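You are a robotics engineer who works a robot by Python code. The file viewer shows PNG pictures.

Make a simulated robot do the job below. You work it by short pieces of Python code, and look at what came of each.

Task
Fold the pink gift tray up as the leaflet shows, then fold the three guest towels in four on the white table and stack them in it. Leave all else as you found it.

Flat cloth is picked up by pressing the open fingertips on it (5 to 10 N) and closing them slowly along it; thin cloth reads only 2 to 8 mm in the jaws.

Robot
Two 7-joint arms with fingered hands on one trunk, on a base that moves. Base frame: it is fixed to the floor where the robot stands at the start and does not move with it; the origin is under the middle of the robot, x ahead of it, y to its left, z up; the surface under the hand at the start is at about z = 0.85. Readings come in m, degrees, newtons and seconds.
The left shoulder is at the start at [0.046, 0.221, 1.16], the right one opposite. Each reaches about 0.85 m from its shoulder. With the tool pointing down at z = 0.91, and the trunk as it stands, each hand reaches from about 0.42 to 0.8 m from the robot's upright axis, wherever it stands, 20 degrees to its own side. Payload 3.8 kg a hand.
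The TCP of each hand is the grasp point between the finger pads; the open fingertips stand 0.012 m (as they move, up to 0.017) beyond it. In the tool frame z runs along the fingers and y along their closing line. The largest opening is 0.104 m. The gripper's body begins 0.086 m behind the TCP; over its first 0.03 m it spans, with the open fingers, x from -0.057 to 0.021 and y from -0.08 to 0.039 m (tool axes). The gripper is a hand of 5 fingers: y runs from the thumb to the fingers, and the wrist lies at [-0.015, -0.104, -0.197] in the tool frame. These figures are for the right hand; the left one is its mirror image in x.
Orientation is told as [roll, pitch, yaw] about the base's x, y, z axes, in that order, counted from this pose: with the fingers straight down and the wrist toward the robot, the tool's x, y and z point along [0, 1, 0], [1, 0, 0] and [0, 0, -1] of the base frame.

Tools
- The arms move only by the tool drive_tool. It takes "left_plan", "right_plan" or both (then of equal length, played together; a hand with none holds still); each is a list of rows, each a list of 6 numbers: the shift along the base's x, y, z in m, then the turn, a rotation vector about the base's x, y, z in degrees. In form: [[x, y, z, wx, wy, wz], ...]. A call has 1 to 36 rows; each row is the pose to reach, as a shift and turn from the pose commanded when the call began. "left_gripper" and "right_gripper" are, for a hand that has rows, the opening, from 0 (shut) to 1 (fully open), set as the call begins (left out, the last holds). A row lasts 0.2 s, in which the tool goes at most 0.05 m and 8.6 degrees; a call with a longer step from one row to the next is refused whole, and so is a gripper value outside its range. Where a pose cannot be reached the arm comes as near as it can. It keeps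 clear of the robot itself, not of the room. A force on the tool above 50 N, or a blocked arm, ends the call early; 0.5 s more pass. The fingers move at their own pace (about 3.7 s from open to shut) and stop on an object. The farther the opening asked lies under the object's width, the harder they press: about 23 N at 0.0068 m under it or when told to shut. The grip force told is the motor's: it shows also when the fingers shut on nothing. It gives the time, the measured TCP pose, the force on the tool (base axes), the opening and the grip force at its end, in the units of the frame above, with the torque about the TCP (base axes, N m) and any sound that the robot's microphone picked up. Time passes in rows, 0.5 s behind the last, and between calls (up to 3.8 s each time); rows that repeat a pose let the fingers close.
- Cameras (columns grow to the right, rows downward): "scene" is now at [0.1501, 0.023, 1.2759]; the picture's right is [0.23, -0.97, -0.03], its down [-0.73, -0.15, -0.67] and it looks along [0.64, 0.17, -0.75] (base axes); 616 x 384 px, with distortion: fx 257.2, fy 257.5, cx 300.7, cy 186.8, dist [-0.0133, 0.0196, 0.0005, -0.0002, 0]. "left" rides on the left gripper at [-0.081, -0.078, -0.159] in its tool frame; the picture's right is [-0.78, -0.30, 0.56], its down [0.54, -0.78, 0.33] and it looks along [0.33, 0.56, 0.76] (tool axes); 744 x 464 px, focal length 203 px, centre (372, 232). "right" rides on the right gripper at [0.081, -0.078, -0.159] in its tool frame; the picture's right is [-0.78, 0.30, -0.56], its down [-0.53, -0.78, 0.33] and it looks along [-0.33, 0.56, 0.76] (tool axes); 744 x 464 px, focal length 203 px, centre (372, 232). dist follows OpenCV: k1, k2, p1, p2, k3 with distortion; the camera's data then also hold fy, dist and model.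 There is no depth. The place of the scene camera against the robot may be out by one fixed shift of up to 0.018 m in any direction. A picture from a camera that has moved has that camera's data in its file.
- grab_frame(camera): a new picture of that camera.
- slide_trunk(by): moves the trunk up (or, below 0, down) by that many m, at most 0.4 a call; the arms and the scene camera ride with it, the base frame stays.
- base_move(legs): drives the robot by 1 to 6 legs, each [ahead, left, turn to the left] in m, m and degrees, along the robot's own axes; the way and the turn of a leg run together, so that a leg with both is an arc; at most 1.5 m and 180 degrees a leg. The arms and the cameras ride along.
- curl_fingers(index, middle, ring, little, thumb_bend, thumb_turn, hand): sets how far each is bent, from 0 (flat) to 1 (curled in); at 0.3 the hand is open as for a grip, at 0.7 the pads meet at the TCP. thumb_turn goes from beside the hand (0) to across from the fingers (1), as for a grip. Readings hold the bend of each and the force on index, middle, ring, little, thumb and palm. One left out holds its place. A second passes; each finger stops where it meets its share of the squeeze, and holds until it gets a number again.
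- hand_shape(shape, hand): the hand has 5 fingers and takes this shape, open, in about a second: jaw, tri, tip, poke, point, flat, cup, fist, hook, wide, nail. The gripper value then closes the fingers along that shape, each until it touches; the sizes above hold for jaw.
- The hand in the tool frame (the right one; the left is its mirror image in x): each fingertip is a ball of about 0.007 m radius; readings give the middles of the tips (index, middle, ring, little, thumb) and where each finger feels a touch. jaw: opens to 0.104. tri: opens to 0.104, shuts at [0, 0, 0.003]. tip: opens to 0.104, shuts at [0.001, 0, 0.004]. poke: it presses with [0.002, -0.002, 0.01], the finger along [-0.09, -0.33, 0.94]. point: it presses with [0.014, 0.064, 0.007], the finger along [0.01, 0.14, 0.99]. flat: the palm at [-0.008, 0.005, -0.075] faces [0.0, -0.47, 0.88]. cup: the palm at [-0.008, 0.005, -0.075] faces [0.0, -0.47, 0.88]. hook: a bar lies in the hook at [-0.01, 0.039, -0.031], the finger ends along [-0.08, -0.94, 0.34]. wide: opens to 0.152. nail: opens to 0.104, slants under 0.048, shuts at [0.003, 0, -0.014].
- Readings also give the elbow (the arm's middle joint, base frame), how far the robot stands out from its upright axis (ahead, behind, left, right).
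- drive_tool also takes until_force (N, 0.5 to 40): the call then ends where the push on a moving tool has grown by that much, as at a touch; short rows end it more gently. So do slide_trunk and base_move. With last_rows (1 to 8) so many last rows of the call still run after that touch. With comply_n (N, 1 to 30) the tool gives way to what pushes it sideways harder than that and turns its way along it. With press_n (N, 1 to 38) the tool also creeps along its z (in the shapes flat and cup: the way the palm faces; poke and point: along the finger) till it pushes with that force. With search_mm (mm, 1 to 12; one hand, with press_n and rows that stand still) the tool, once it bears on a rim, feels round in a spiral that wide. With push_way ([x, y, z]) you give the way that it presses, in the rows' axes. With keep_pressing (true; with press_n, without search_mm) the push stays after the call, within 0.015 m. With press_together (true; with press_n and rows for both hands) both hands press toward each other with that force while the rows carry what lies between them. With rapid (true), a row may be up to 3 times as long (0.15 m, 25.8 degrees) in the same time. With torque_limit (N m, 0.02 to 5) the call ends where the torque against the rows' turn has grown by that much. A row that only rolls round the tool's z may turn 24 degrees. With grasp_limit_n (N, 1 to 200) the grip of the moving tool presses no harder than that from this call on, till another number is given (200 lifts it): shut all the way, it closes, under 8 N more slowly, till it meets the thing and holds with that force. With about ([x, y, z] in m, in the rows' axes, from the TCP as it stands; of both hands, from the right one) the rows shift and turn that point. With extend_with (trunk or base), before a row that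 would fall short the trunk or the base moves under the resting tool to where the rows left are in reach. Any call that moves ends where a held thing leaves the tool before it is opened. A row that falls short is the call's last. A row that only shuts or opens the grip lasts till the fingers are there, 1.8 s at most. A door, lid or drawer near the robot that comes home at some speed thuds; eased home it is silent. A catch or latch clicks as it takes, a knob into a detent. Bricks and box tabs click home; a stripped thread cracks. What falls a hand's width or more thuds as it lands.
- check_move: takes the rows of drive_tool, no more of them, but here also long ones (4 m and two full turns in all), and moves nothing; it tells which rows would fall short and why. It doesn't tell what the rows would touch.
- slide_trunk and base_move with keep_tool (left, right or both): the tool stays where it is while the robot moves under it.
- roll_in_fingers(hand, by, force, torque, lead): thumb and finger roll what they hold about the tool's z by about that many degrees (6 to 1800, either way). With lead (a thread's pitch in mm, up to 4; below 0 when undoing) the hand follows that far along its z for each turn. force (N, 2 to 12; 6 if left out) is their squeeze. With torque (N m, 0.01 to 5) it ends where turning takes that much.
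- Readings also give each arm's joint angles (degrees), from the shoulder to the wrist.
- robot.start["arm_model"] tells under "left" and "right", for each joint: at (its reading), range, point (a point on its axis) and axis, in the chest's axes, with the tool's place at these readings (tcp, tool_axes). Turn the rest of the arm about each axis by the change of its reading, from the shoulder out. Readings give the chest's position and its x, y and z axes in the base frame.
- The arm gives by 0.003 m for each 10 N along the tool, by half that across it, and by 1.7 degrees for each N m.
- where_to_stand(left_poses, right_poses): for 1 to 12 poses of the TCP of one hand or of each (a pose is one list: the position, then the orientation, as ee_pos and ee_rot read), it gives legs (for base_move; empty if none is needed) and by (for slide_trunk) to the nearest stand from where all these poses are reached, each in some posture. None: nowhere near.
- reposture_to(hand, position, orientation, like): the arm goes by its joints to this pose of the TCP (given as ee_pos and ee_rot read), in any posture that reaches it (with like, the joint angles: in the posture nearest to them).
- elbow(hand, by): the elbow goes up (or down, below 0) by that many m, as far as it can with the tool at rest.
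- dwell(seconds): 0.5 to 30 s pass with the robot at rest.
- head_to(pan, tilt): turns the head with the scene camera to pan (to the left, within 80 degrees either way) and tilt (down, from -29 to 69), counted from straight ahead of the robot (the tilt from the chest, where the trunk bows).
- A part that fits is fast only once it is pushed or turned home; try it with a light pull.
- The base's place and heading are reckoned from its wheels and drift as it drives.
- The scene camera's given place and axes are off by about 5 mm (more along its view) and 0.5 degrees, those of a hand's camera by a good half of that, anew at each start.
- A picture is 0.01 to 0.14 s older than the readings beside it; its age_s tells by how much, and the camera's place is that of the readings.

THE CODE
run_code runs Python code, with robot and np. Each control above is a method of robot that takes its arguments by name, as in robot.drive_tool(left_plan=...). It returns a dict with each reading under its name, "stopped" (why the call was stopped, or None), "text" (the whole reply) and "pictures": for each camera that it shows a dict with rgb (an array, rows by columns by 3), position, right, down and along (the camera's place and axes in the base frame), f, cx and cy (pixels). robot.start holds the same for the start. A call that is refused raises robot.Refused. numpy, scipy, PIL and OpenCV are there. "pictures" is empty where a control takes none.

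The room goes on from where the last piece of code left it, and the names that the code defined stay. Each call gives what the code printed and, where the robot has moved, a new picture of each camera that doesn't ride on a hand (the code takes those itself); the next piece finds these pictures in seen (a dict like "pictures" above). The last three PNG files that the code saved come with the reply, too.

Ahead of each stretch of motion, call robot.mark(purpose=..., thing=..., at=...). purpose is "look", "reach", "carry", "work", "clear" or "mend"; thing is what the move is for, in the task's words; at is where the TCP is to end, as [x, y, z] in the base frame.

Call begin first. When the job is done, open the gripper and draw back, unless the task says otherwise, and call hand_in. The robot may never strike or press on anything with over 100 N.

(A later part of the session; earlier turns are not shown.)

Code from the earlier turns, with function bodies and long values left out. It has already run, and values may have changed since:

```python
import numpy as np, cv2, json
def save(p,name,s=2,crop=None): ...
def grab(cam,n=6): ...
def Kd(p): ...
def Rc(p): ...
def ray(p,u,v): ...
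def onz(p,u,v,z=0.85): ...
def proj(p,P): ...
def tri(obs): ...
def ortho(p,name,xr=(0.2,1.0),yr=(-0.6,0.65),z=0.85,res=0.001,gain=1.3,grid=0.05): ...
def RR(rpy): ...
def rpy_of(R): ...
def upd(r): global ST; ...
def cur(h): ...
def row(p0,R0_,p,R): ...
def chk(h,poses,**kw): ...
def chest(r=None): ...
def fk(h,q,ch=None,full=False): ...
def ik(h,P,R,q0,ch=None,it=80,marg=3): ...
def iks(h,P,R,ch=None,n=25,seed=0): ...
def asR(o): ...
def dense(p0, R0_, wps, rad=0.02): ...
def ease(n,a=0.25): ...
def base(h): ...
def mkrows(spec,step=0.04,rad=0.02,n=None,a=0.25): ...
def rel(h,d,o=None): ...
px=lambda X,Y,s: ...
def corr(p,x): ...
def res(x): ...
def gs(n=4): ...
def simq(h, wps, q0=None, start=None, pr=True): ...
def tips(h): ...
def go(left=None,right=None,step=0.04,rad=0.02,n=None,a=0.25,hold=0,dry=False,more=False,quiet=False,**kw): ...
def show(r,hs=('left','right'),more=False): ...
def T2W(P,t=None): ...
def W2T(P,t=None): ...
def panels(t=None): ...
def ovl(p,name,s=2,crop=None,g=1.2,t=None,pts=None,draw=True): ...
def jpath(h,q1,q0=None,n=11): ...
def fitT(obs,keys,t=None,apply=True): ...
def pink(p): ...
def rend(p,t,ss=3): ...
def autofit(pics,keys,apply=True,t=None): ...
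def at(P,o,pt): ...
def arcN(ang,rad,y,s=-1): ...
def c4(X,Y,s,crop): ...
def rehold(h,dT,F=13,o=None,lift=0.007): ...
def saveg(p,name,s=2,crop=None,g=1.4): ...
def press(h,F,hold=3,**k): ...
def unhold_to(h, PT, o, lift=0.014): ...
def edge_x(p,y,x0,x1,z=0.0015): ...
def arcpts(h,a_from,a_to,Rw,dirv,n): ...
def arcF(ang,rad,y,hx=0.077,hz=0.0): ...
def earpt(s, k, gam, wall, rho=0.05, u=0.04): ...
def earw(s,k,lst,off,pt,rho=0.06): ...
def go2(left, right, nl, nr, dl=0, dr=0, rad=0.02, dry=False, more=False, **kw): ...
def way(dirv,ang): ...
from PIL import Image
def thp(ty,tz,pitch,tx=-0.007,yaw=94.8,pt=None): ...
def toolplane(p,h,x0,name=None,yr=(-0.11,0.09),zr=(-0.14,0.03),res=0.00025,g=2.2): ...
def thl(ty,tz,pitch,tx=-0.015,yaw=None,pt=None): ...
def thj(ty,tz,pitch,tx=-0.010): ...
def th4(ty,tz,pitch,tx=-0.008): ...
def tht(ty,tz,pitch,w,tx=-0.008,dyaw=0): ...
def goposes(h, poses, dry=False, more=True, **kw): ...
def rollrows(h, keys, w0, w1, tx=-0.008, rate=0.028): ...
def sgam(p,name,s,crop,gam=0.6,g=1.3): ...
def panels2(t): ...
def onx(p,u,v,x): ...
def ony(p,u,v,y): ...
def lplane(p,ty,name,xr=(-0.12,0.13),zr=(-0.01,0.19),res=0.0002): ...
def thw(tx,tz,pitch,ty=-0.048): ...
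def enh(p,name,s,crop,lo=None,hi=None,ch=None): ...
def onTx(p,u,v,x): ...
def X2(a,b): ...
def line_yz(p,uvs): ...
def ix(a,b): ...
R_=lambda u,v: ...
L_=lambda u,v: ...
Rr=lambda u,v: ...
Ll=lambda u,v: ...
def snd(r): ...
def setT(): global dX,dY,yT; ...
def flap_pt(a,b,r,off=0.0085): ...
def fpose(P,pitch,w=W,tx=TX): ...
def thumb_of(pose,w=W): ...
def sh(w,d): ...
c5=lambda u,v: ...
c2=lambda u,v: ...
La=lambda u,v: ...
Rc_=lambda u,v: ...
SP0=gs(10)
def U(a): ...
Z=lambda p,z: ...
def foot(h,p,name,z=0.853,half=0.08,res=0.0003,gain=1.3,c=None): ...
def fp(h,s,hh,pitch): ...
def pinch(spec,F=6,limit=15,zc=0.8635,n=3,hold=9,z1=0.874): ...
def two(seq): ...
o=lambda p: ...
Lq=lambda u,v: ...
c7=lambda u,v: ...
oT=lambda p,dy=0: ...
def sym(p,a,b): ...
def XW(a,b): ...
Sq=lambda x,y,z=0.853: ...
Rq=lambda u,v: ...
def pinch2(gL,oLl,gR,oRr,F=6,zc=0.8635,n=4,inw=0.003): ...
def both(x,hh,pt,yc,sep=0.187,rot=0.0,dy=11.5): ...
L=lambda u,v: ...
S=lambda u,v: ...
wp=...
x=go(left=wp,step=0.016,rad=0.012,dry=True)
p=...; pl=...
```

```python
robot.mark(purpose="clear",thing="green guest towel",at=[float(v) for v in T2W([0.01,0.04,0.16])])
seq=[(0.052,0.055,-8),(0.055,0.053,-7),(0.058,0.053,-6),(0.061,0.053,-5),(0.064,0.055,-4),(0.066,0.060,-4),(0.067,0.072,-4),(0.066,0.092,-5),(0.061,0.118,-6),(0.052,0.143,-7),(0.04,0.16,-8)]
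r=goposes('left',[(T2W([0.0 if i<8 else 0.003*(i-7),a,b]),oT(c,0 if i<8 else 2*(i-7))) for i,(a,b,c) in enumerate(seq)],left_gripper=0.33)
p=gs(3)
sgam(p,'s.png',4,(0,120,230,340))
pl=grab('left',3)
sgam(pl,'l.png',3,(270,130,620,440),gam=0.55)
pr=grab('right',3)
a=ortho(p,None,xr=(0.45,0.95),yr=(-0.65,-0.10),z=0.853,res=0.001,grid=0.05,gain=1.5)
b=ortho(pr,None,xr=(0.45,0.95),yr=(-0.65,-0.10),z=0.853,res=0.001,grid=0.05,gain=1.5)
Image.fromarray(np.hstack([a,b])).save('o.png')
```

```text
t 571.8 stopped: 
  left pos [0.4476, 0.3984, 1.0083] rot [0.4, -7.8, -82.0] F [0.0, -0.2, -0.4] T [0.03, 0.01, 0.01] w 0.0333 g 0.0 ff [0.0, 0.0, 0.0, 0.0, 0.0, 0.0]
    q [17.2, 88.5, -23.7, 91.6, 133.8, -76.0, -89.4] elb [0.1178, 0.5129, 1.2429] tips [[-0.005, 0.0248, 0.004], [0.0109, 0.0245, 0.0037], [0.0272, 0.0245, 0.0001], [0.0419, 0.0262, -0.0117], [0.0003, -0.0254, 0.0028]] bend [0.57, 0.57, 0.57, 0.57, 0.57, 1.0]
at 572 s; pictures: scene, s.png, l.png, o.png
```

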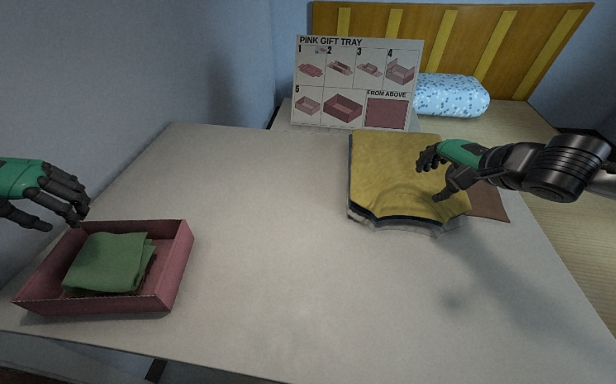

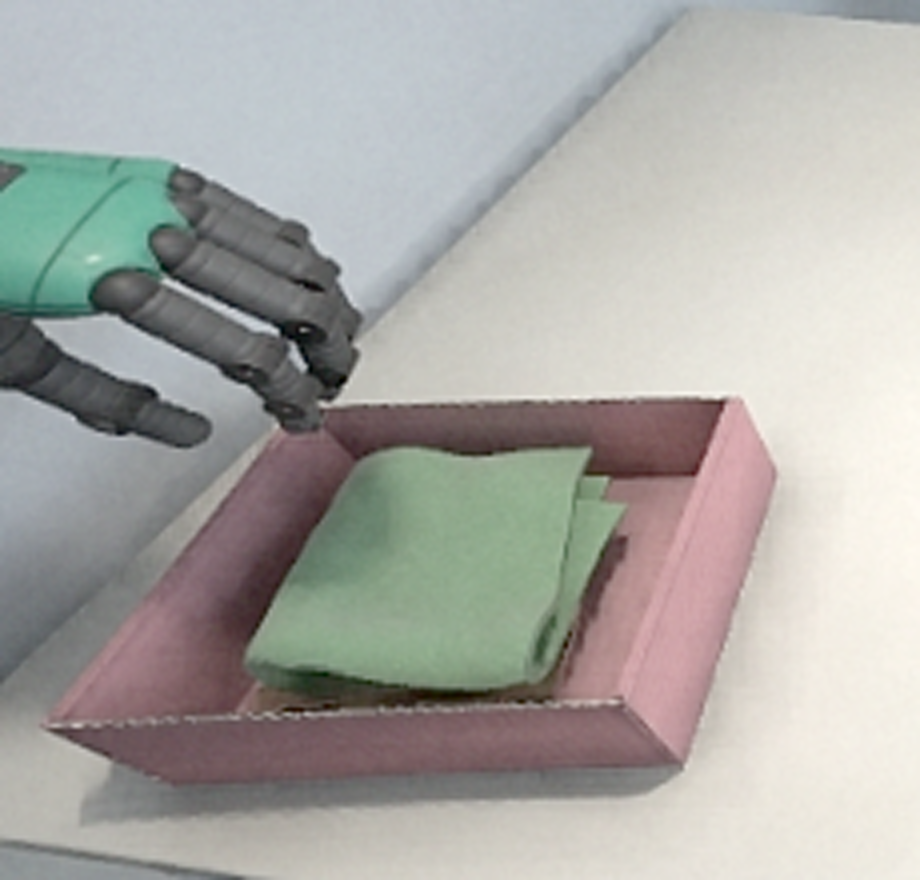

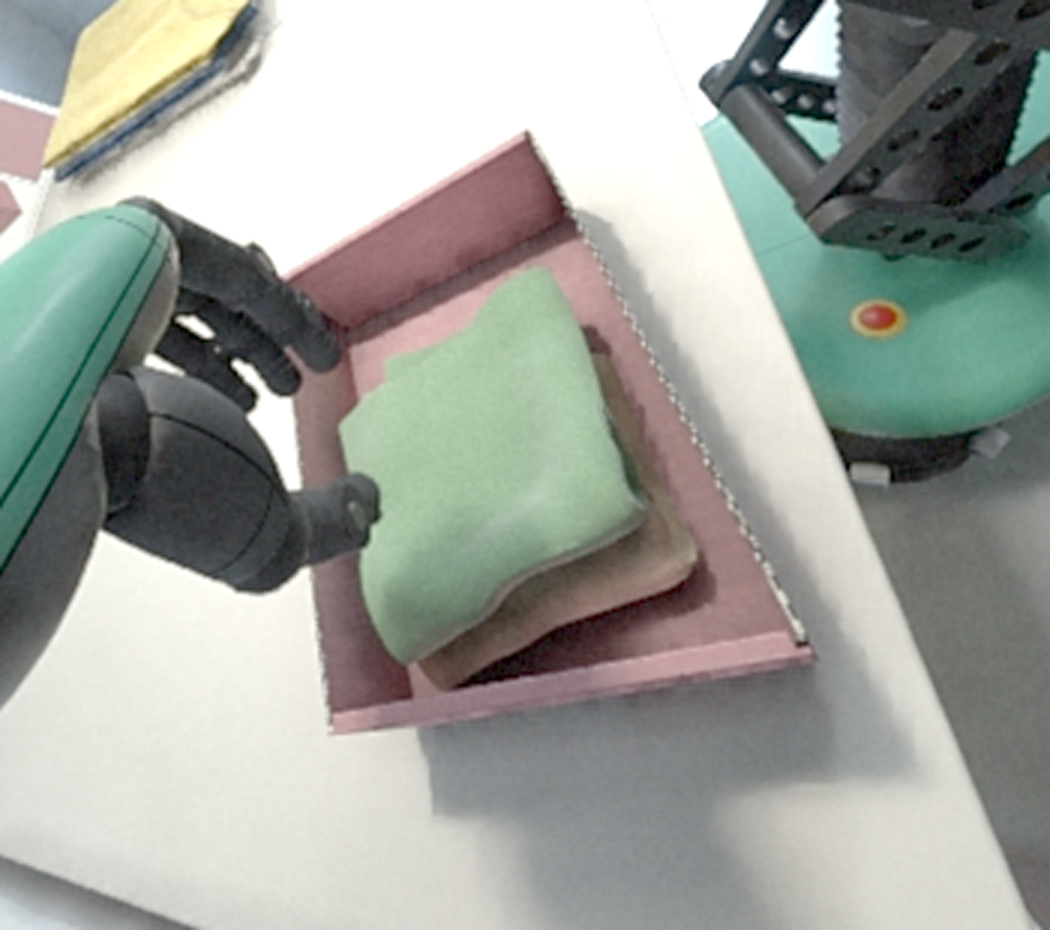

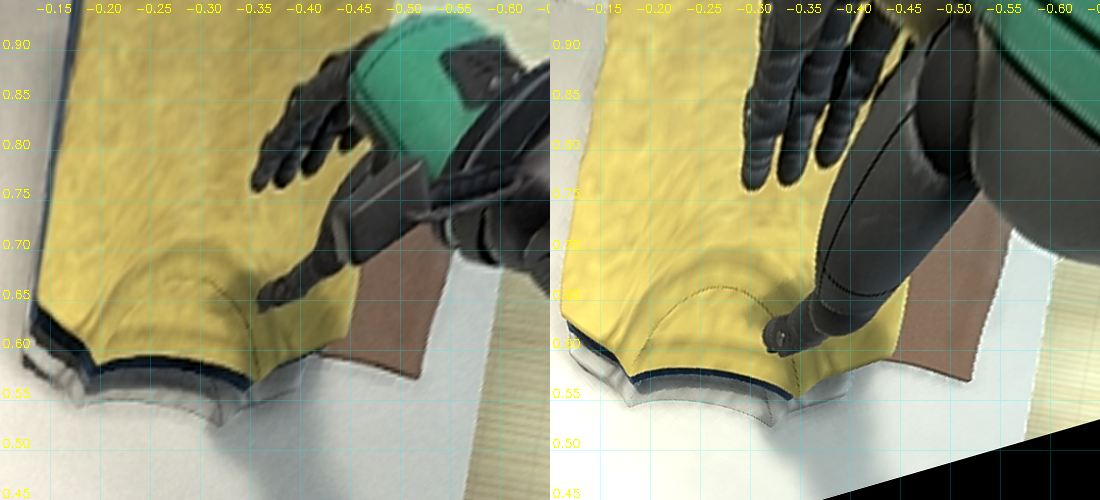

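```python
pr=grab('right',6); p=gs(6)
sgam(pr,'r.png',5,(300,250,490,420),gam=0.6,g=1.2)
sgam(p,'s.png',6,(400,150,560,260),gam=0.6,g=1.2)
print(type(SP0), SP0.keys() if isinstance(SP0,dict) else len(SP0))
try:
    a=ortho(SP0,None,xr=(0.45,1.0),yr=(-0.68,0.05),z=0.853,res=0.001,grid=0.05,gain=1.5); Image.fromarray(a).save('o.png')
except Exception as e: print(e)
```

```text
<class 'dict'> dict_keys(['position', 'right', 'down', 'along', 'f', 'cx', 'cy', 'fy', 'dist', 'model', 'age_s', 'rgb'])
at 572 s; pictures: r.png, s.png, o.png
```

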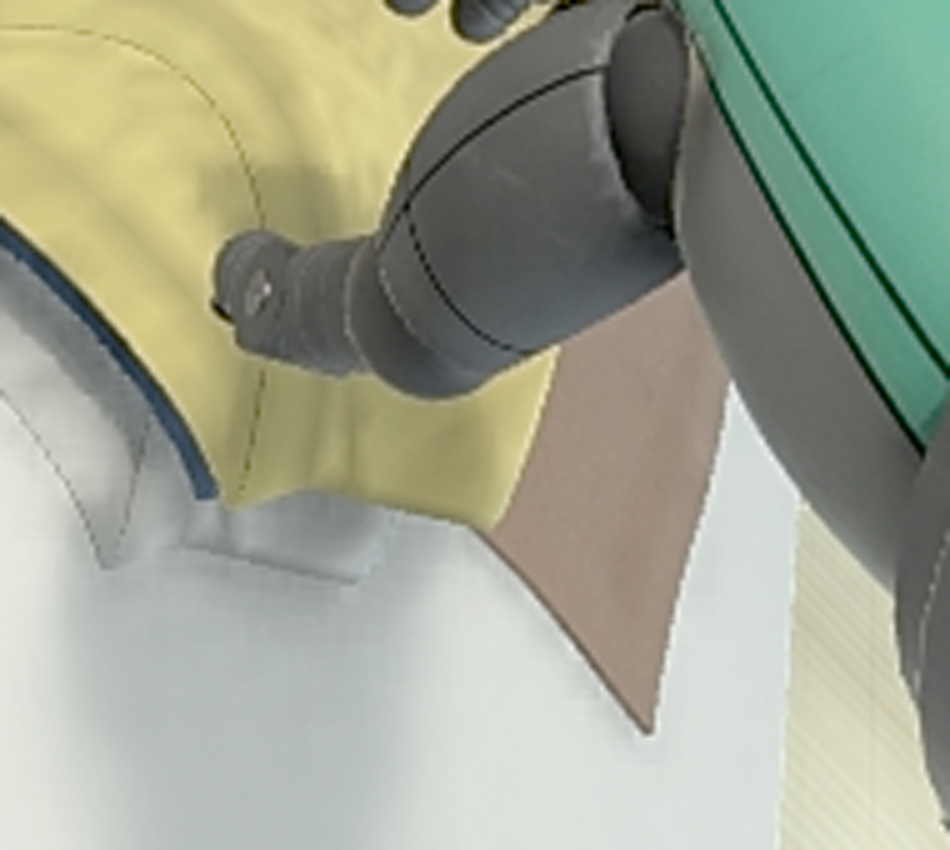

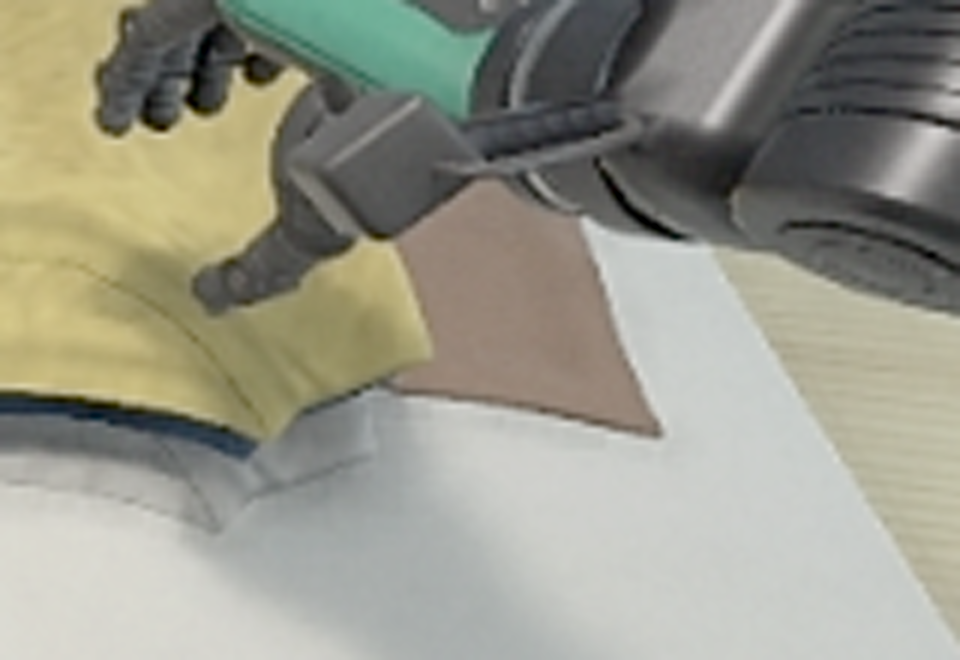

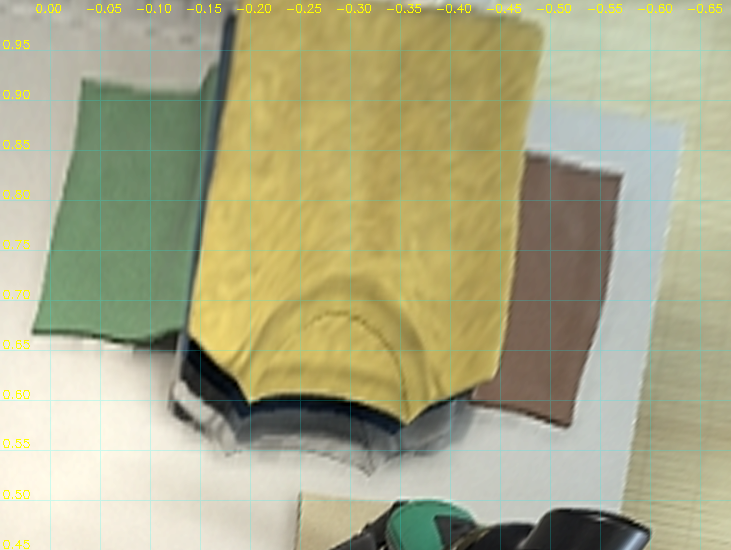

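```python
ub,vb=U(-11.5); S0=np.array([0.712,-0.460,0])
oB=[0,-1,-11.5]
wl=[(np.array([0.53,0.22,1.03]),[0,-14,-65]),(np.array([0.65,-0.08,1.01]),[0,-26,-45]),(np.array([0.685,-0.185,0.955]),[0,-28,-42])]
wr=[(np.array([0.63,-0.40,0.995]),[0,-8,-3]),(Z(S0+[-0.005,-0.012,0],0.945),oB),(Z(S0,0.885),oB)]
go2(wl,wr,nl=20,nr=13,dr=3,rad=0.04,dry=True)
print(simq('left',wl+[(np.array([0.685,-0.185,0.92]),[0,-28,-42])]))
path=[(Z(S0,0.864),oB),(Z(S0-0.06*vb-0.015*ub,0.864),oB),(Z(S0-0.10*vb-0.06*ub,0.864),oB),(Z(S0-0.105*vb-0.15*ub,0.864),oB),(Z(S0-0.09*vb-0.30*ub,0.864),oB),
 (np.array([0.38,-0.40,0.864]),oB),(np.array([0.39,-0.25,0.864]),[0,-1,-8]),(np.array([0.42,-0.10,0.864]),[0,-1,0]),(np.array([0.5,-0.02,0.864]),[0,-1,0]),(np.array([0.66,0.0,0.864]),[0,-1,0])]
print(simq('right',wr+path))
```

```text
max step 0.037 3.5
max step 0.029 2.9
every row is in reach
left fingertips at the last pose, as now bent (base frame): [[0.696, -0.203, 0.961], [0.707, -0.19, 0.961], [0.717, -0.178, 0.965], [0.725, -0.162, 0.976], [0.668, -0.169, 0.939]]
right fingertips at the last pose, as now bent (base frame): [[0.747, -0.46, 0.881], [0.744, -0.477, 0.881], [0.741, -0.493, 0.885], [0.739, -0.508, 0.897], [0.678, -0.453, 0.881]]
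[0.53 0.22 1.03] [ -0. -14. -65.] q [ 34.  66. -30. 106. 106. -59. -45.] elb [0.18 0.48 1.16] err 0.0
[ 0.65 -0.08  1.01] [  0. -26. -45.] q [ 50.  18. -51.  87.  41. -43.   6.] elb [0.31 0.29 1.07] err 0.0
[ 0.685 -0.185  0.955] [ -0. -28. -42.] q [ 53.  -4. -55.  58.  28. -29.  10.] elb [0.32 0.18 1.08] err 0.0
[ 0.685 -0.185  0.92 ] [ -0. -28. -42.] q [ 52.  -5. -56.  52.  29. -24.   8.] elb [0.31 0.17 1.08] err 0.0
[ 51.62895246  -5.36486462 -55.8025964   51.98987688  29.09576151
 -23.60358099   7.80305373]
[ 0.63  -0.4    0.995] [-0. -8. -3.] q [ 56.  73. -60.  96.  57. -46.  33.] elb [ 0.18 -0.49  1.2 ] err 0.0
[ 0.707 -0.472  0.945] [ -0.  -1. -12.] q [ 65.  51. -60.  54.  63. -49.  14.] elb [ 0.27 -0.43  1.17] err 0.0
[ 0.712 -0.46   0.885] [ -0.  -1. -12.] q [ 62.  45. -62.  46.  63. -42.  13.] elb [ 0.28 -0.41  1.15] err 0.0
[ 0.712 -0.46   0.864] [ -0.  -1. -12.] q [ 61.  43. -61.  42.  64. -39.  11.] elb [ 0.29 -0.4   1.14] err 0.0
[ 0.685 -0.516  0.864] [ -0.  -1. -12.] q [ 58.  47. -58.  40.  71. -38.   0.] elb [ 0.27 -0.42  1.15] err 0.0
[ 0.633 -0.546  0.864] [ -0.  -1. -12.] q [ 50.  60. -57.  55.  74. -37.   4.] elb [ 0.22 -0.46  1.15] err 0.0
[ 0.544 -0.533  0.864] [ -0.  -1. -12.] q [ 37.  80. -60.  83.  68. -29.  25.] elb [ 0.14 -0.5   1.2 ] err 0.0
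[ 0.4   -0.488  0.864] [ -0.  -1. -12.] q [ 34. 105. -78. 115.  22. -18.  80.] elb [ 0.07 -0.51  1.3 ] err 0.0
[ 0.38  -0.4    0.864] [ -0.  -1. -12.] q [ 39. 103. -84. 129.  10. -34.  91.] elb [ 0.06 -0.51  1.29] err 0.0
[ 0.39  -0.25   0.864] [ 0. -1. -8.] q [ 40.  82. -82. 138.   8. -62.  90.] elb [ 0.13 -0.51  1.2 ] err 0.0
[ 0.42  -0.1    0.864] [ 0. -1.  0.] q [ 45.  51. -83. 130.  10. -80.  83.] elb [ 0.23 -0.43  1.1 ] err 0.0
[ 0.5   -0.02   0.864] [ 0. -1.  0.] q [ 51.  31. -80. 109.  15. -80.  79.] elb [ 0.29 -0.35  1.08] err 0.0
[0.66  0.    0.864] [ 0. -1.  0.] q [ 61.  13. -76.  68.  26. -63.  63.] elb [ 0.34 -0.26  1.11] err 0.0
[ 60.81852996  12.96094611 -75.71538194  68.34956392  25.66775176
 -63.31926057  62.64448882]
at 572 s; pictures: scene
```

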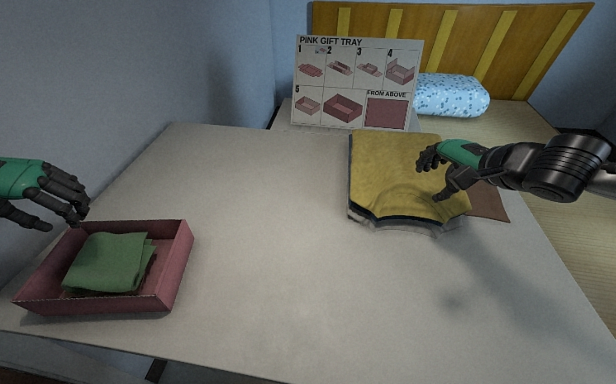

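```python
robot.mark(purpose="reach",thing="brown guest towel (left hand steadies the shirt pile)",at=[0.712,-0.46,0.864])
wr=[(np.array([0.63,-0.40,0.995]),[0,-8,-3]),(Z(S0+[-0.005,-0.012,0],0.95),oB),(Z(S0+[0,-0.003,0],0.895),oB)]
r=go2(wl,wr,nl=20,nr=14,dr=4,rad=0.04,more=True,left_gripper=0.12,right_gripper=0.75)
p=gs(3); pr=grab('right',3); pl=grab('left',3)
Image.fromarray(np.vstack([pr['rgb'],pl['rgb']])).save('h.png')
foot('right',pr,'f.png',half=0.2,res=0.0005)
```

```text
t 576.3 stopped: 
  left pos [0.6827, -0.1834, 0.9528] rot [0.1, -27.7, -42.2] F [0.4, -0.4, -0.2] T [0.07, 0.02, 0.0] w 0.0127 g 0.1 ff [0.0, 0.0, 0.1, 0.0, 0.0, 0.0]
    q [53.2, -2.7, -56.5, 58.6, 28.6, -29.0, 11.4] elb [0.3211, 0.182, 1.084] tips [[-0.006, 0.0125, 0.0038], [0.0102, 0.0137, 0.0041], [0.0272, 0.0135, -0.0003], [0.0436, 0.0159, -0.0113], [-0.0006, -0.0143, 0.0024]] bend [0.65, 0.65, 0.65, 0.65, 0.65, 1.0]
  right pos [0.7128, -0.4631, 0.8942] rot [0.1, -1.0, -11.5] F [-0.1, 0.2, 0.1] T [-0.04, -0.03, -0.03] w 0.0793 g 0.0 ff [0.0, 0.1, 0.1, 0.1, 0.0, 0.1]
    q [62.3, 45.5, -61.2, 46.3, 63.1, -42.7, 12.4] elb [0.284, -0.4119, 1.156] tips [[0.0059, 0.0462, 0.0046], [-0.0103, 0.0454, 0.0038], [-0.0266, 0.0472, 0.0002], [-0.0422, 0.0449, -0.0136], [-0.0003, -0.0461, 0.0033]] bend [0.4, 0.4, 0.4, 0.42, 0.39, 0.99]
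at 576 s; pictures: scene, h.png, f.png
```

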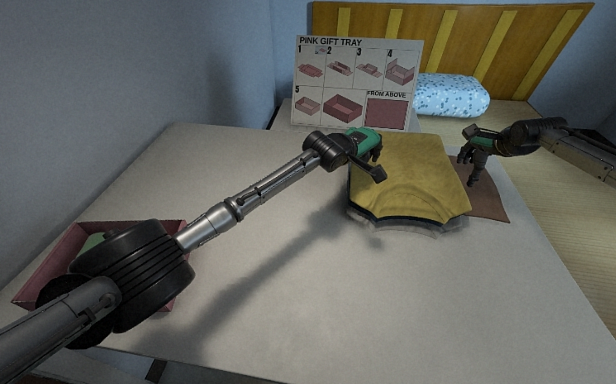

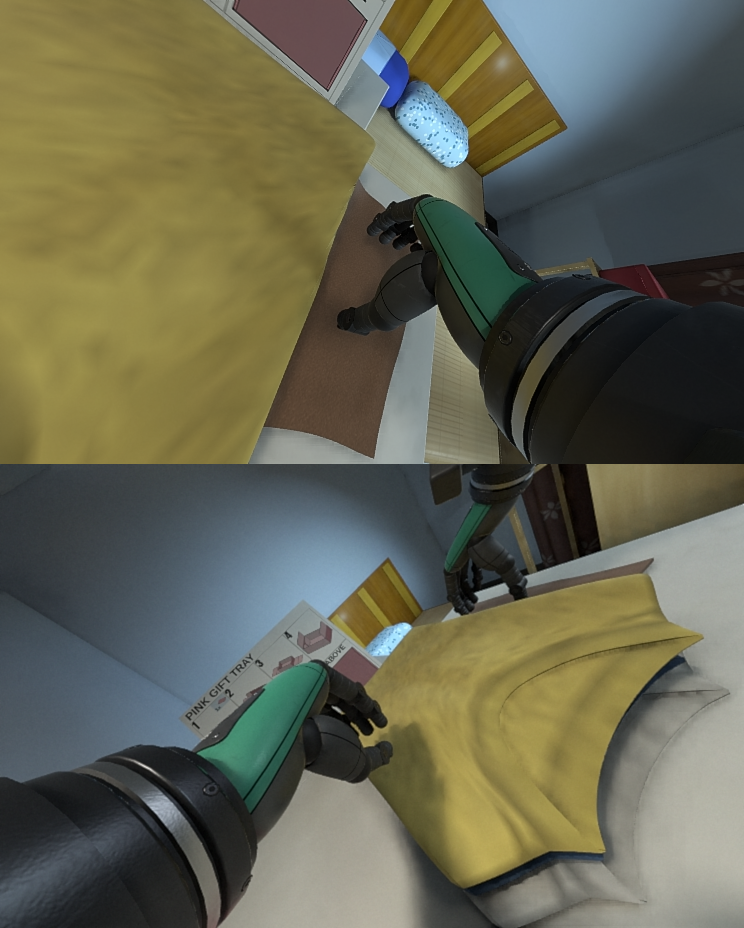

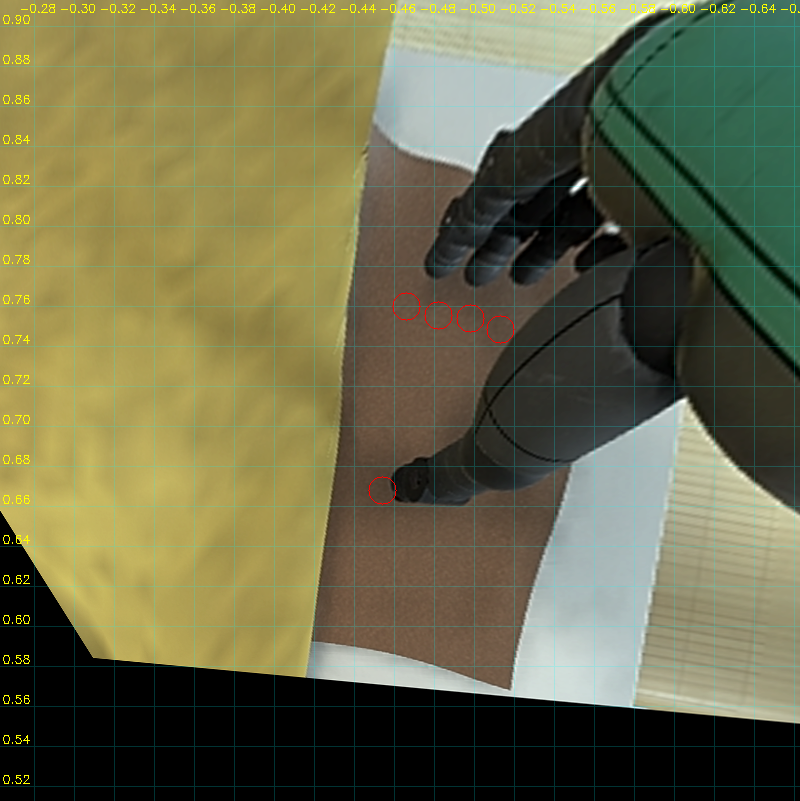

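```python
S0=np.array([0.711,-0.466,0])
r=go(left=[(np.array([0.685,-0.187,0.912]),[0,-28,-42])],right=[(Z(S0,0.8665),oB)],n=7,a=0.1,until_force=3,more=True)
```

```text
t 578.1 stopped: stopped in row 6 (left hand): the force on the tool changed by as much as was asked; the commanded pose now li
  left pos [0.6831, -0.1839, 0.9303] rot [0.0, -27.7, -41.8] F [0.0, -0.6, 0.8] T [0.07, -0.01, 0.07] w 0.0122 g 0.0 ff [0.1, 0.1, 0.0, 0.0, 0.9, 0.0]
    q [55.9, -1.9, -64.5, 54.8, 28.5, -23.7, 19.1] elb [0.327, 0.1841, 1.0932] tips [[-0.006, 0.0125, 0.0038], [0.0102, 0.0137, 0.0041], [0.0272, 0.0135, -0.0003], [0.0436, 0.0159, -0.0113], [-0.0006, -0.0143, 0.0024]] bend [0.65, 0.65, 0.65, 0.65, 0.65, 1.0]
  right pos [0.7121, -0.4651, 0.8771] rot [0.1, -1.0, -11.5] F [-0.3, 0.4, -0.2] T [-0.07, -0.06, -0.03] w 0.0793 g 0.0 ff [0.0, 0.0, 0.1, 0.0, 0.1, 0.0]
    q [61.4, 43.7, -61.0, 42.8, 64.0, -40.5, 10.3] elb [0.2869, -0.4051, 1.15] tips [[0.0059, 0.0462, 0.0046], [-0.0103, 0.0454, 0.0038], [-0.0266, 0.0472, 0.0002], [-0.0422, 0.0449, -0.0136], [-0.0003, -0.0461, 0.0033]] bend [0.4, 0.4, 0.4, 0.42, 0.39, 0.99]
  * left_touch [None, None, None, None, [-0.0029, -0.0172, 0.0117]]
at 578 s; pictures: scene
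```

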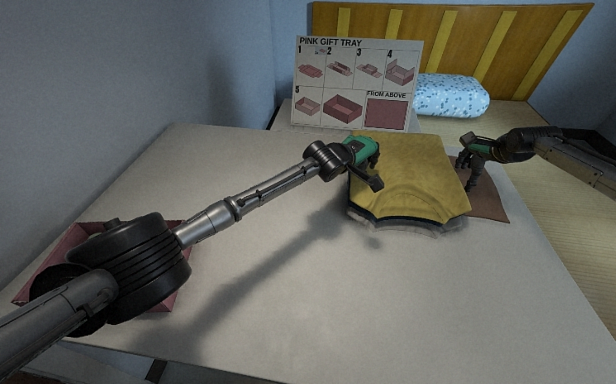

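```python
robot.mark(purpose="work",thing="brown guest towel: slide it out of the shirt pile",at=[float(v) for v in Z(S0-0.10*vb-0.05*ub,0.864)])
press('left',4.5,hold=2)
go(right=[(Z(S0,0.8635),oB)],n=3,quiet=True)
go(right=[rel('right',[0,0,0])],n=1,hold=1,press_n=8,more=True)
zc=base('right')[0][2]
r=go(right=[(Z(S0-0.06*vb-0.012*ub,zc),oB),(Z(S0-0.098*vb-0.05*ub,zc),oB)],n=11,rad=0.03,press_n=8,more=True)
show(r,('left',))
p=gs(3); pr=grab('right',3); pl=grab('left',3)
Image.fromarray(np.vstack([pr['rgb'],pl['rgb']])).save('h.png')
a=ortho(p,None,xr=(0.45,0.95),yr=(-0.70,-0.10),z=0.853,res=0.001,grid=0.05,gain=1.5)
b=ortho(pr,None,xr=(0.45,0.95),yr=(-0.70,-0.10),z=0.853,res=0.001,grid=0.05,gain=1.5)
Image.fromarray(np.hstack([a,b])).save('o.png')
```

```text
t 579.2 stopped: 
  left pos [0.6823, -0.1836, 0.9285] rot [0.0, -27.7, -41.8] F [0.1, -0.1, 2.9] T [0.08, 0.03, 0.05] w 0.0122 g 0.0 ff [0.0, 0.1, 0.1, 0.0, 2.8, 0.0]
  * left_mean force [0.12, -0.15, 1.97]
  * left_still pressing with 4.5
  * left_touch [None, None, None, None, [-0.0041, -0.0156, 0.0126]]
  * right_mean force [-0.14, 0.39, -0.17]
t 581.0 stopped: 
  right pos [0.7106, -0.4646, 0.863] rot [0.1, -1.0, -11.5] F [0.3, 0.3, 5.9] T [0.0, 0.13, -0.01] w 0.0793 g 0.1 ff [0.0, 0.0, 0.0, 0.1, 0.1, 0.1]
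    q [60.6, 41.8, -60.6, 39.5, 64.7, -38.8, 8.3] elb [0.291, -0.397, 1.1448] tips [[0.0059, 0.0462, 0.0046], [-0.0103, 0.0454, 0.0038], [-0.0266, 0.0472, 0.0002], [-0.0422, 0.0449, -0.0136], [-0.0003, -0.0461, 0.0033]] bend [0.4, 0.4, 0.4, 0.42, 0.39, 0.99]
  * left_mean force [0.4, -0.77, 3.49]
  * left_still pressing with 4.5
  * left_touch [None, None, None, None, [-0.0036, -0.0173, 0.0119]]
  * right_mean force [0.26, 0.32, 3.96]
t 583.6 stopped: 
  right pos [0.6448, -0.5485, 0.8634] rot [0.2, -1.3, -11.7] F [3.8, 3.8, 8.0] T [0.06, 0.25, -0.21] w 0.0775 g 0.1 ff [0.0, 0.0, 0.0, 0.1, 0.1, 0.0]
    q [51.0, 55.9, -54.2, 49.2, 73.8, -37.3, -0.3] elb [0.233, -0.4499, 1.1471] tips [[0.0059, 0.0462, 0.0046], [-0.0103, 0.0454, 0.0038], [-0.0266, 0.0472, 0.0002], [-0.0423, 0.0458, -0.0147], [-0.0021, -0.0464, 0.0029]] bend [0.4, 0.4, 0.4, 0.42, 0.4, 1.0]
  * left_still pressing with 4.5
  * left_touch [None, None, None, None, [-0.004, -0.0163, 0.0121]]
t 583.6 stopped: 
  left pos [0.6817, -0.1845, 0.9267] rot [-0.2, -27.9, -41.8] F [-0.7, -1.9, 4.0] T [0.04, 0.03, 0.07] w 0.013 g 0.1 ff [0.0, 0.1, 0.0, 0.0, 4.4, 0.0]
  * left_still pressing with 4.5
  * left_touch [None, None, None, None, [-0.004, -0.0163, 0.0121]]
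at 584 s; pictures: scene, h.png, o.png
```

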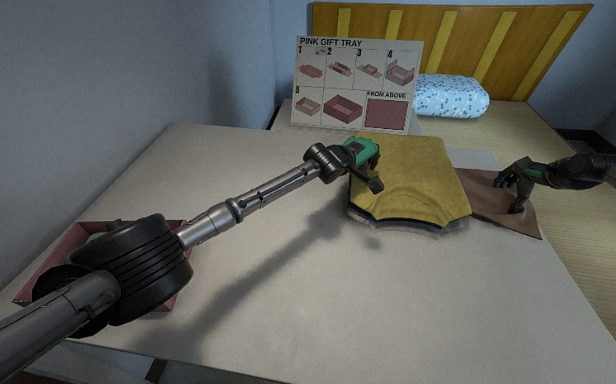

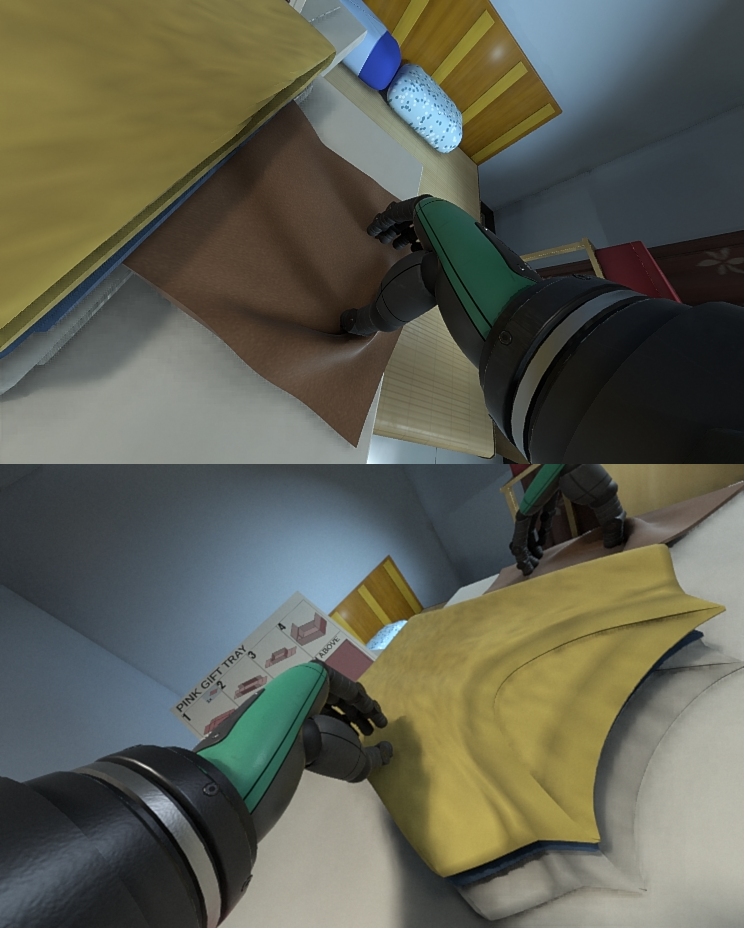

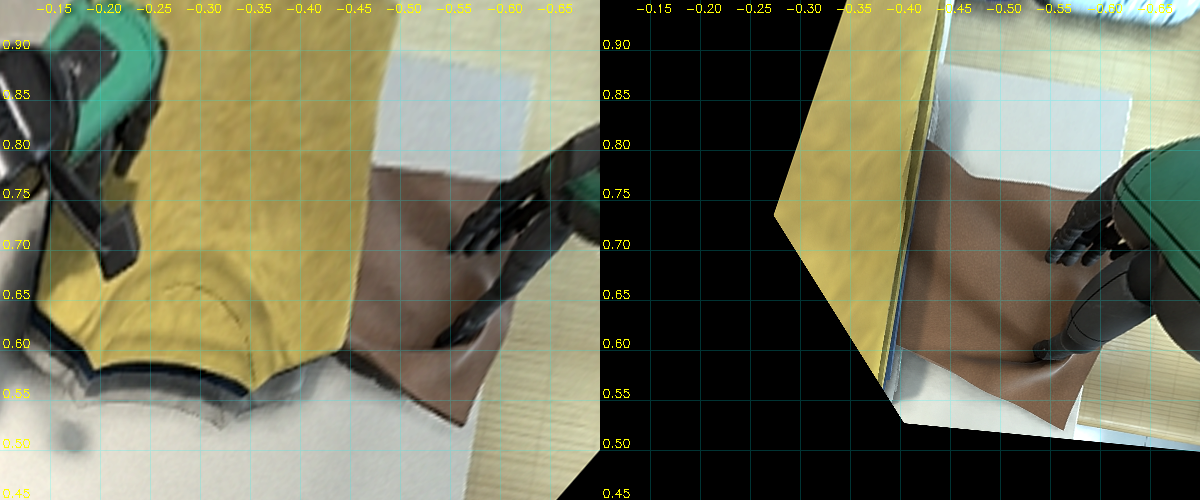

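```python
S1=np.array([0.688,-0.460,0])
robot.mark(purpose="reach",thing="brown guest towel",at=[0.688,-0.46,0.864])
c=cur('right')[0]
r=go(right=[(Z(c,0.89),oB),(Z((c+S1)/2,0.905),oB),(Z(S1+[0,-0.003,0],0.892),oB)],n=7,rad=0.015,more=True)
p=gs(3); pr=grab('right',3)
Image.fromarray(pr['rgb']).save('h.png')
a=ortho(p,None,xr=(0.45,0.95),yr=(-0.70,-0.10),z=0.853,res=0.001,grid=0.05,gain=1.5)
b=foot('right',pr,None,half=0.25,res=0.001,c=np.array([0.70,-0.45,0]))
Image.fromarray(np.hstack([a[:500],b[:500]])).save('o.png')
```

```text
t 585.6 stopped: 
  right pos [0.6881, -0.4623, 0.8887] rot [-0.2, -1.3, -11.5] F [-0.2, 0.2, -0.2] T [-0.04, -0.05, -0.02] w 0.0785 g 0.0 ff [0.0, 0.0, 0.0, 0.0, 0.0, 0.0]
    q [55.5, 50.9, -56.3, 57.2, 57.9, -43.8, 18.0] elb [0.256, -0.433, 1.147] tips [[0.0059, 0.0462, 0.0046], [-0.0103, 0.0454, 0.0038], [-0.0266, 0.0472, 0.0002], [-0.0423, 0.0458, -0.0147], [0.0001, -0.0472, 0.0026]] bend [0.4, 0.4, 0.4, 0.41, 0.4, 0.99]
  * left_still pressing with 4.5
  * left_touch [None, None, None, None, [-0.0032, -0.0169, 0.0121]]
at 586 s; pictures: scene, h.png, o.png
```

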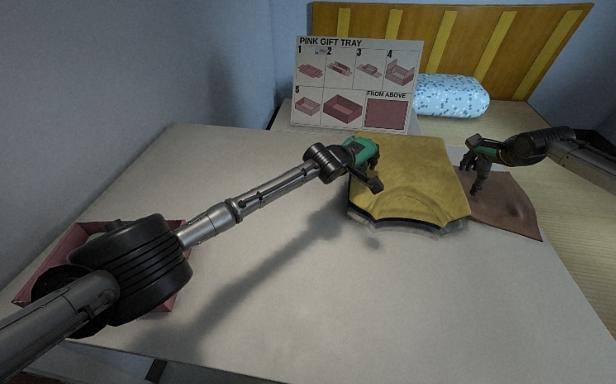

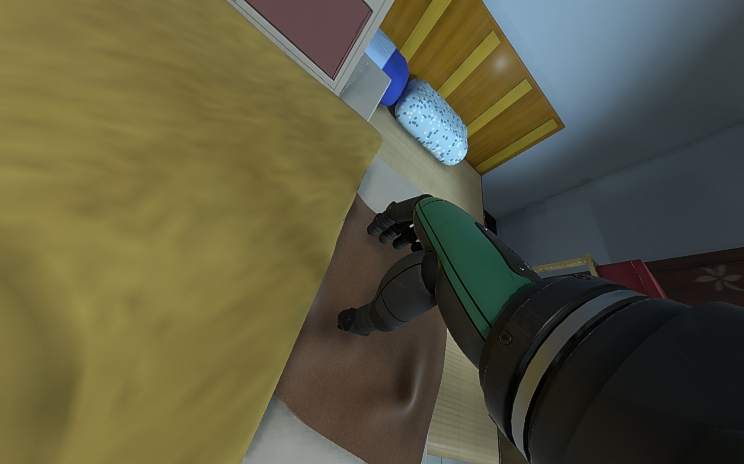

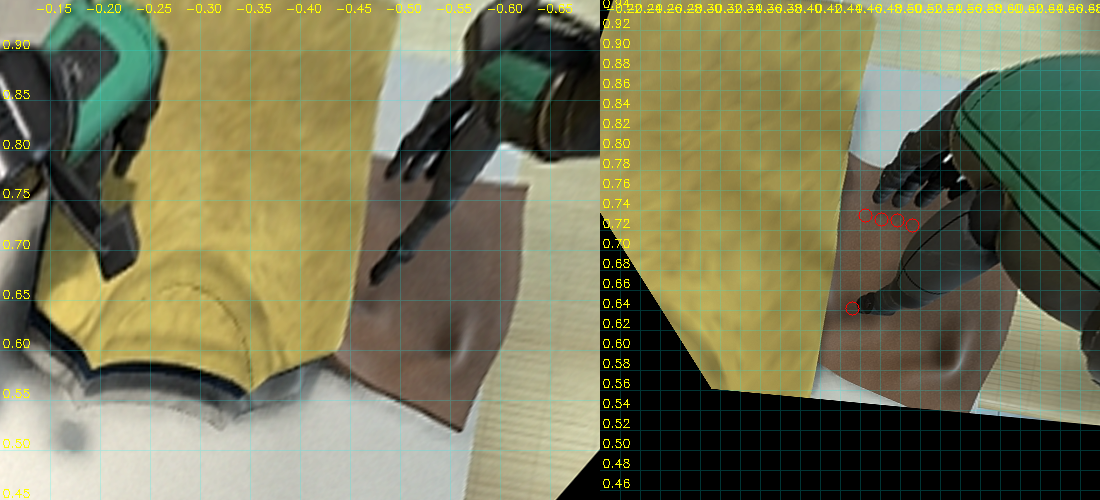

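```python
S1=np.array([0.686,-0.462,0])
go(right=[(Z(S1,0.8632),oB)],n=3,quiet=True)
robot.mark(purpose="work",thing="brown guest towel: slide it out of the shirt pile",at=[float(v) for v in Z(S1-0.085*vb-0.11*ub,0.864)])
go(right=[rel('right',[0,0,0])],n=1,hold=1,press_n=7,quiet=True)
zc=base('right')[0][2]
r=go(right=[(Z(S1-0.06*vb-0.012*ub,zc),oB),(Z(S1-0.088*vb-0.04*ub,zc),oB),(Z(S1-0.088*vb-0.11*ub,zc),oB)],n=13,rad=0.03,press_n=7,more=True)
show(r,('left',))
p=gs(3); pr=grab('right',3); pl=grab('left',3)
Image.fromarray(np.vstack([pr['rgb'],pl['rgb']])).save('h.png')
a=ortho(p,None,xr=(0.35,0.85),yr=(-0.70,-0.10),z=0.853,res=0.001,grid=0.05,gain=1.5)
b=ortho(pr,None,xr=(0.35,0.85),yr=(-0.70,-0.10),z=0.853,res=0.001,grid=0.05,gain=1.5)
Image.fromarray(np.hstack([a,b])).save('o.png')
```

```text
t 590.4 stopped: 
  right pos [0.5597, -0.5259, 0.8643] rot [-0.3, -1.2, -11.3] F [-1.0, -1.3, 8.8] T [-0.01, 0.28, 0.06] w 0.0668 g 2.7 ff [0.1, 0.1, 0.0, 0.0, 0.0, 0.1]
    q [33.3, 75.6, -51.6, 80.3, 65.0, -32.0, 23.3] elb [0.148, -0.4979, 1.1839] tips [[0.0059, 0.0392, 0.0049], [-0.0109, 0.0418, 0.0039], [-0.027, 0.0384, 0.0], [-0.0422, 0.0371, -0.0115], [-0.0025, -0.0405, 0.0029]] bend [0.45, 0.44, 0.47, 0.47, 0.44, 1.0]
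  * left_still pressing with 4.5
  * left_touch [None, None, None, None, [-0.002, -0.0171, 0.0117]]
t 590.4 stopped: 
  left pos [0.6817, -0.1839, 0.9262] rot [0.0, -27.9, -41.8] F [0.0, -0.2, 3.4] T [0.09, 0.01, 0.05] w 0.0117 g 0.0 ff [0.1, 0.0, 0.0, 0.0, 3.6, 0.0]
  * left_still pressing with 4.5
  * left_touch [None, None, None, None, [-0.002, -0.0171, 0.0117]]
at 591 s; pictures: scene, h.png, o.png
```

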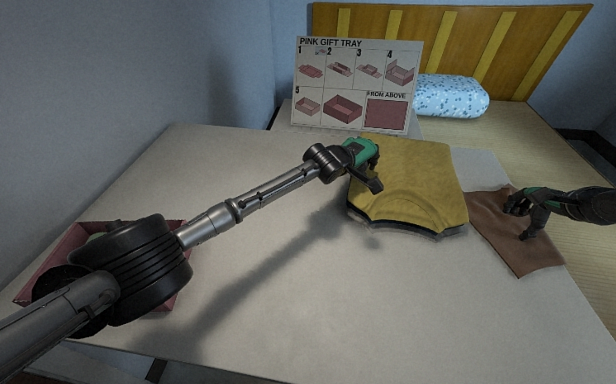

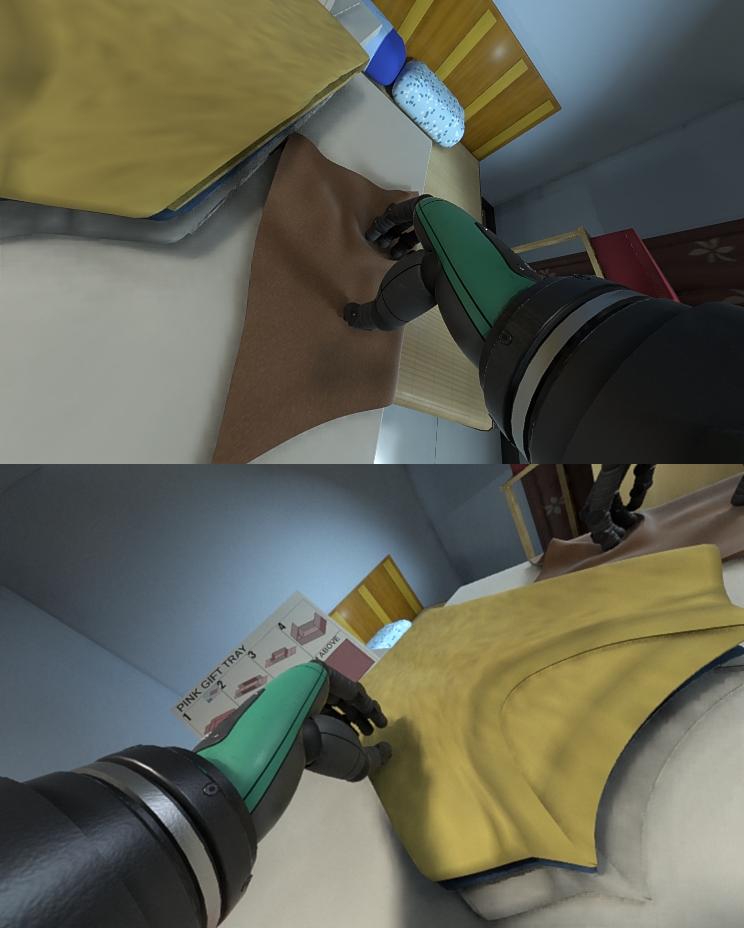

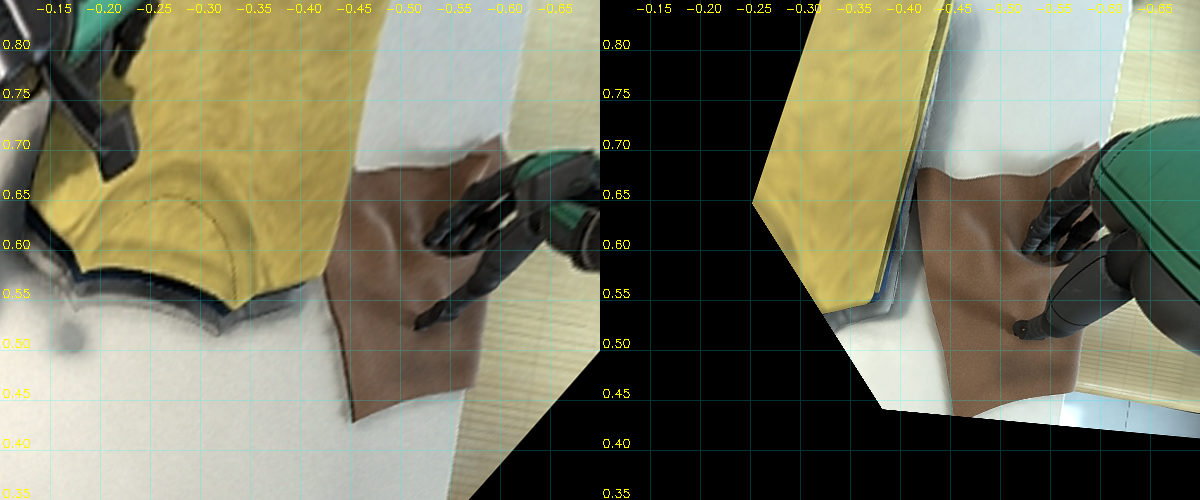

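```python
p=gs(5)
def o_(q,z): return ortho(q,None,xr=(0.48,1.0),yr=(-0.52,-0.05),z=z,res=0.001,grid=0.05,gain=1.5)
a=o_(SP0,0.905); b=o_(p,0.905)
Image.fromarray(np.hstack([a,b])).save('o.png')
a=o_(SP0,0.862); b=o_(p,0.862)
Image.fromarray(np.hstack([a,b])).save('o2.png')
sgam(p,'s.png',4,(330,110,616,300),gam=0.6,g=1.2)
```

```text
at 591 s; pictures: o.png, o2.png, s.png
```

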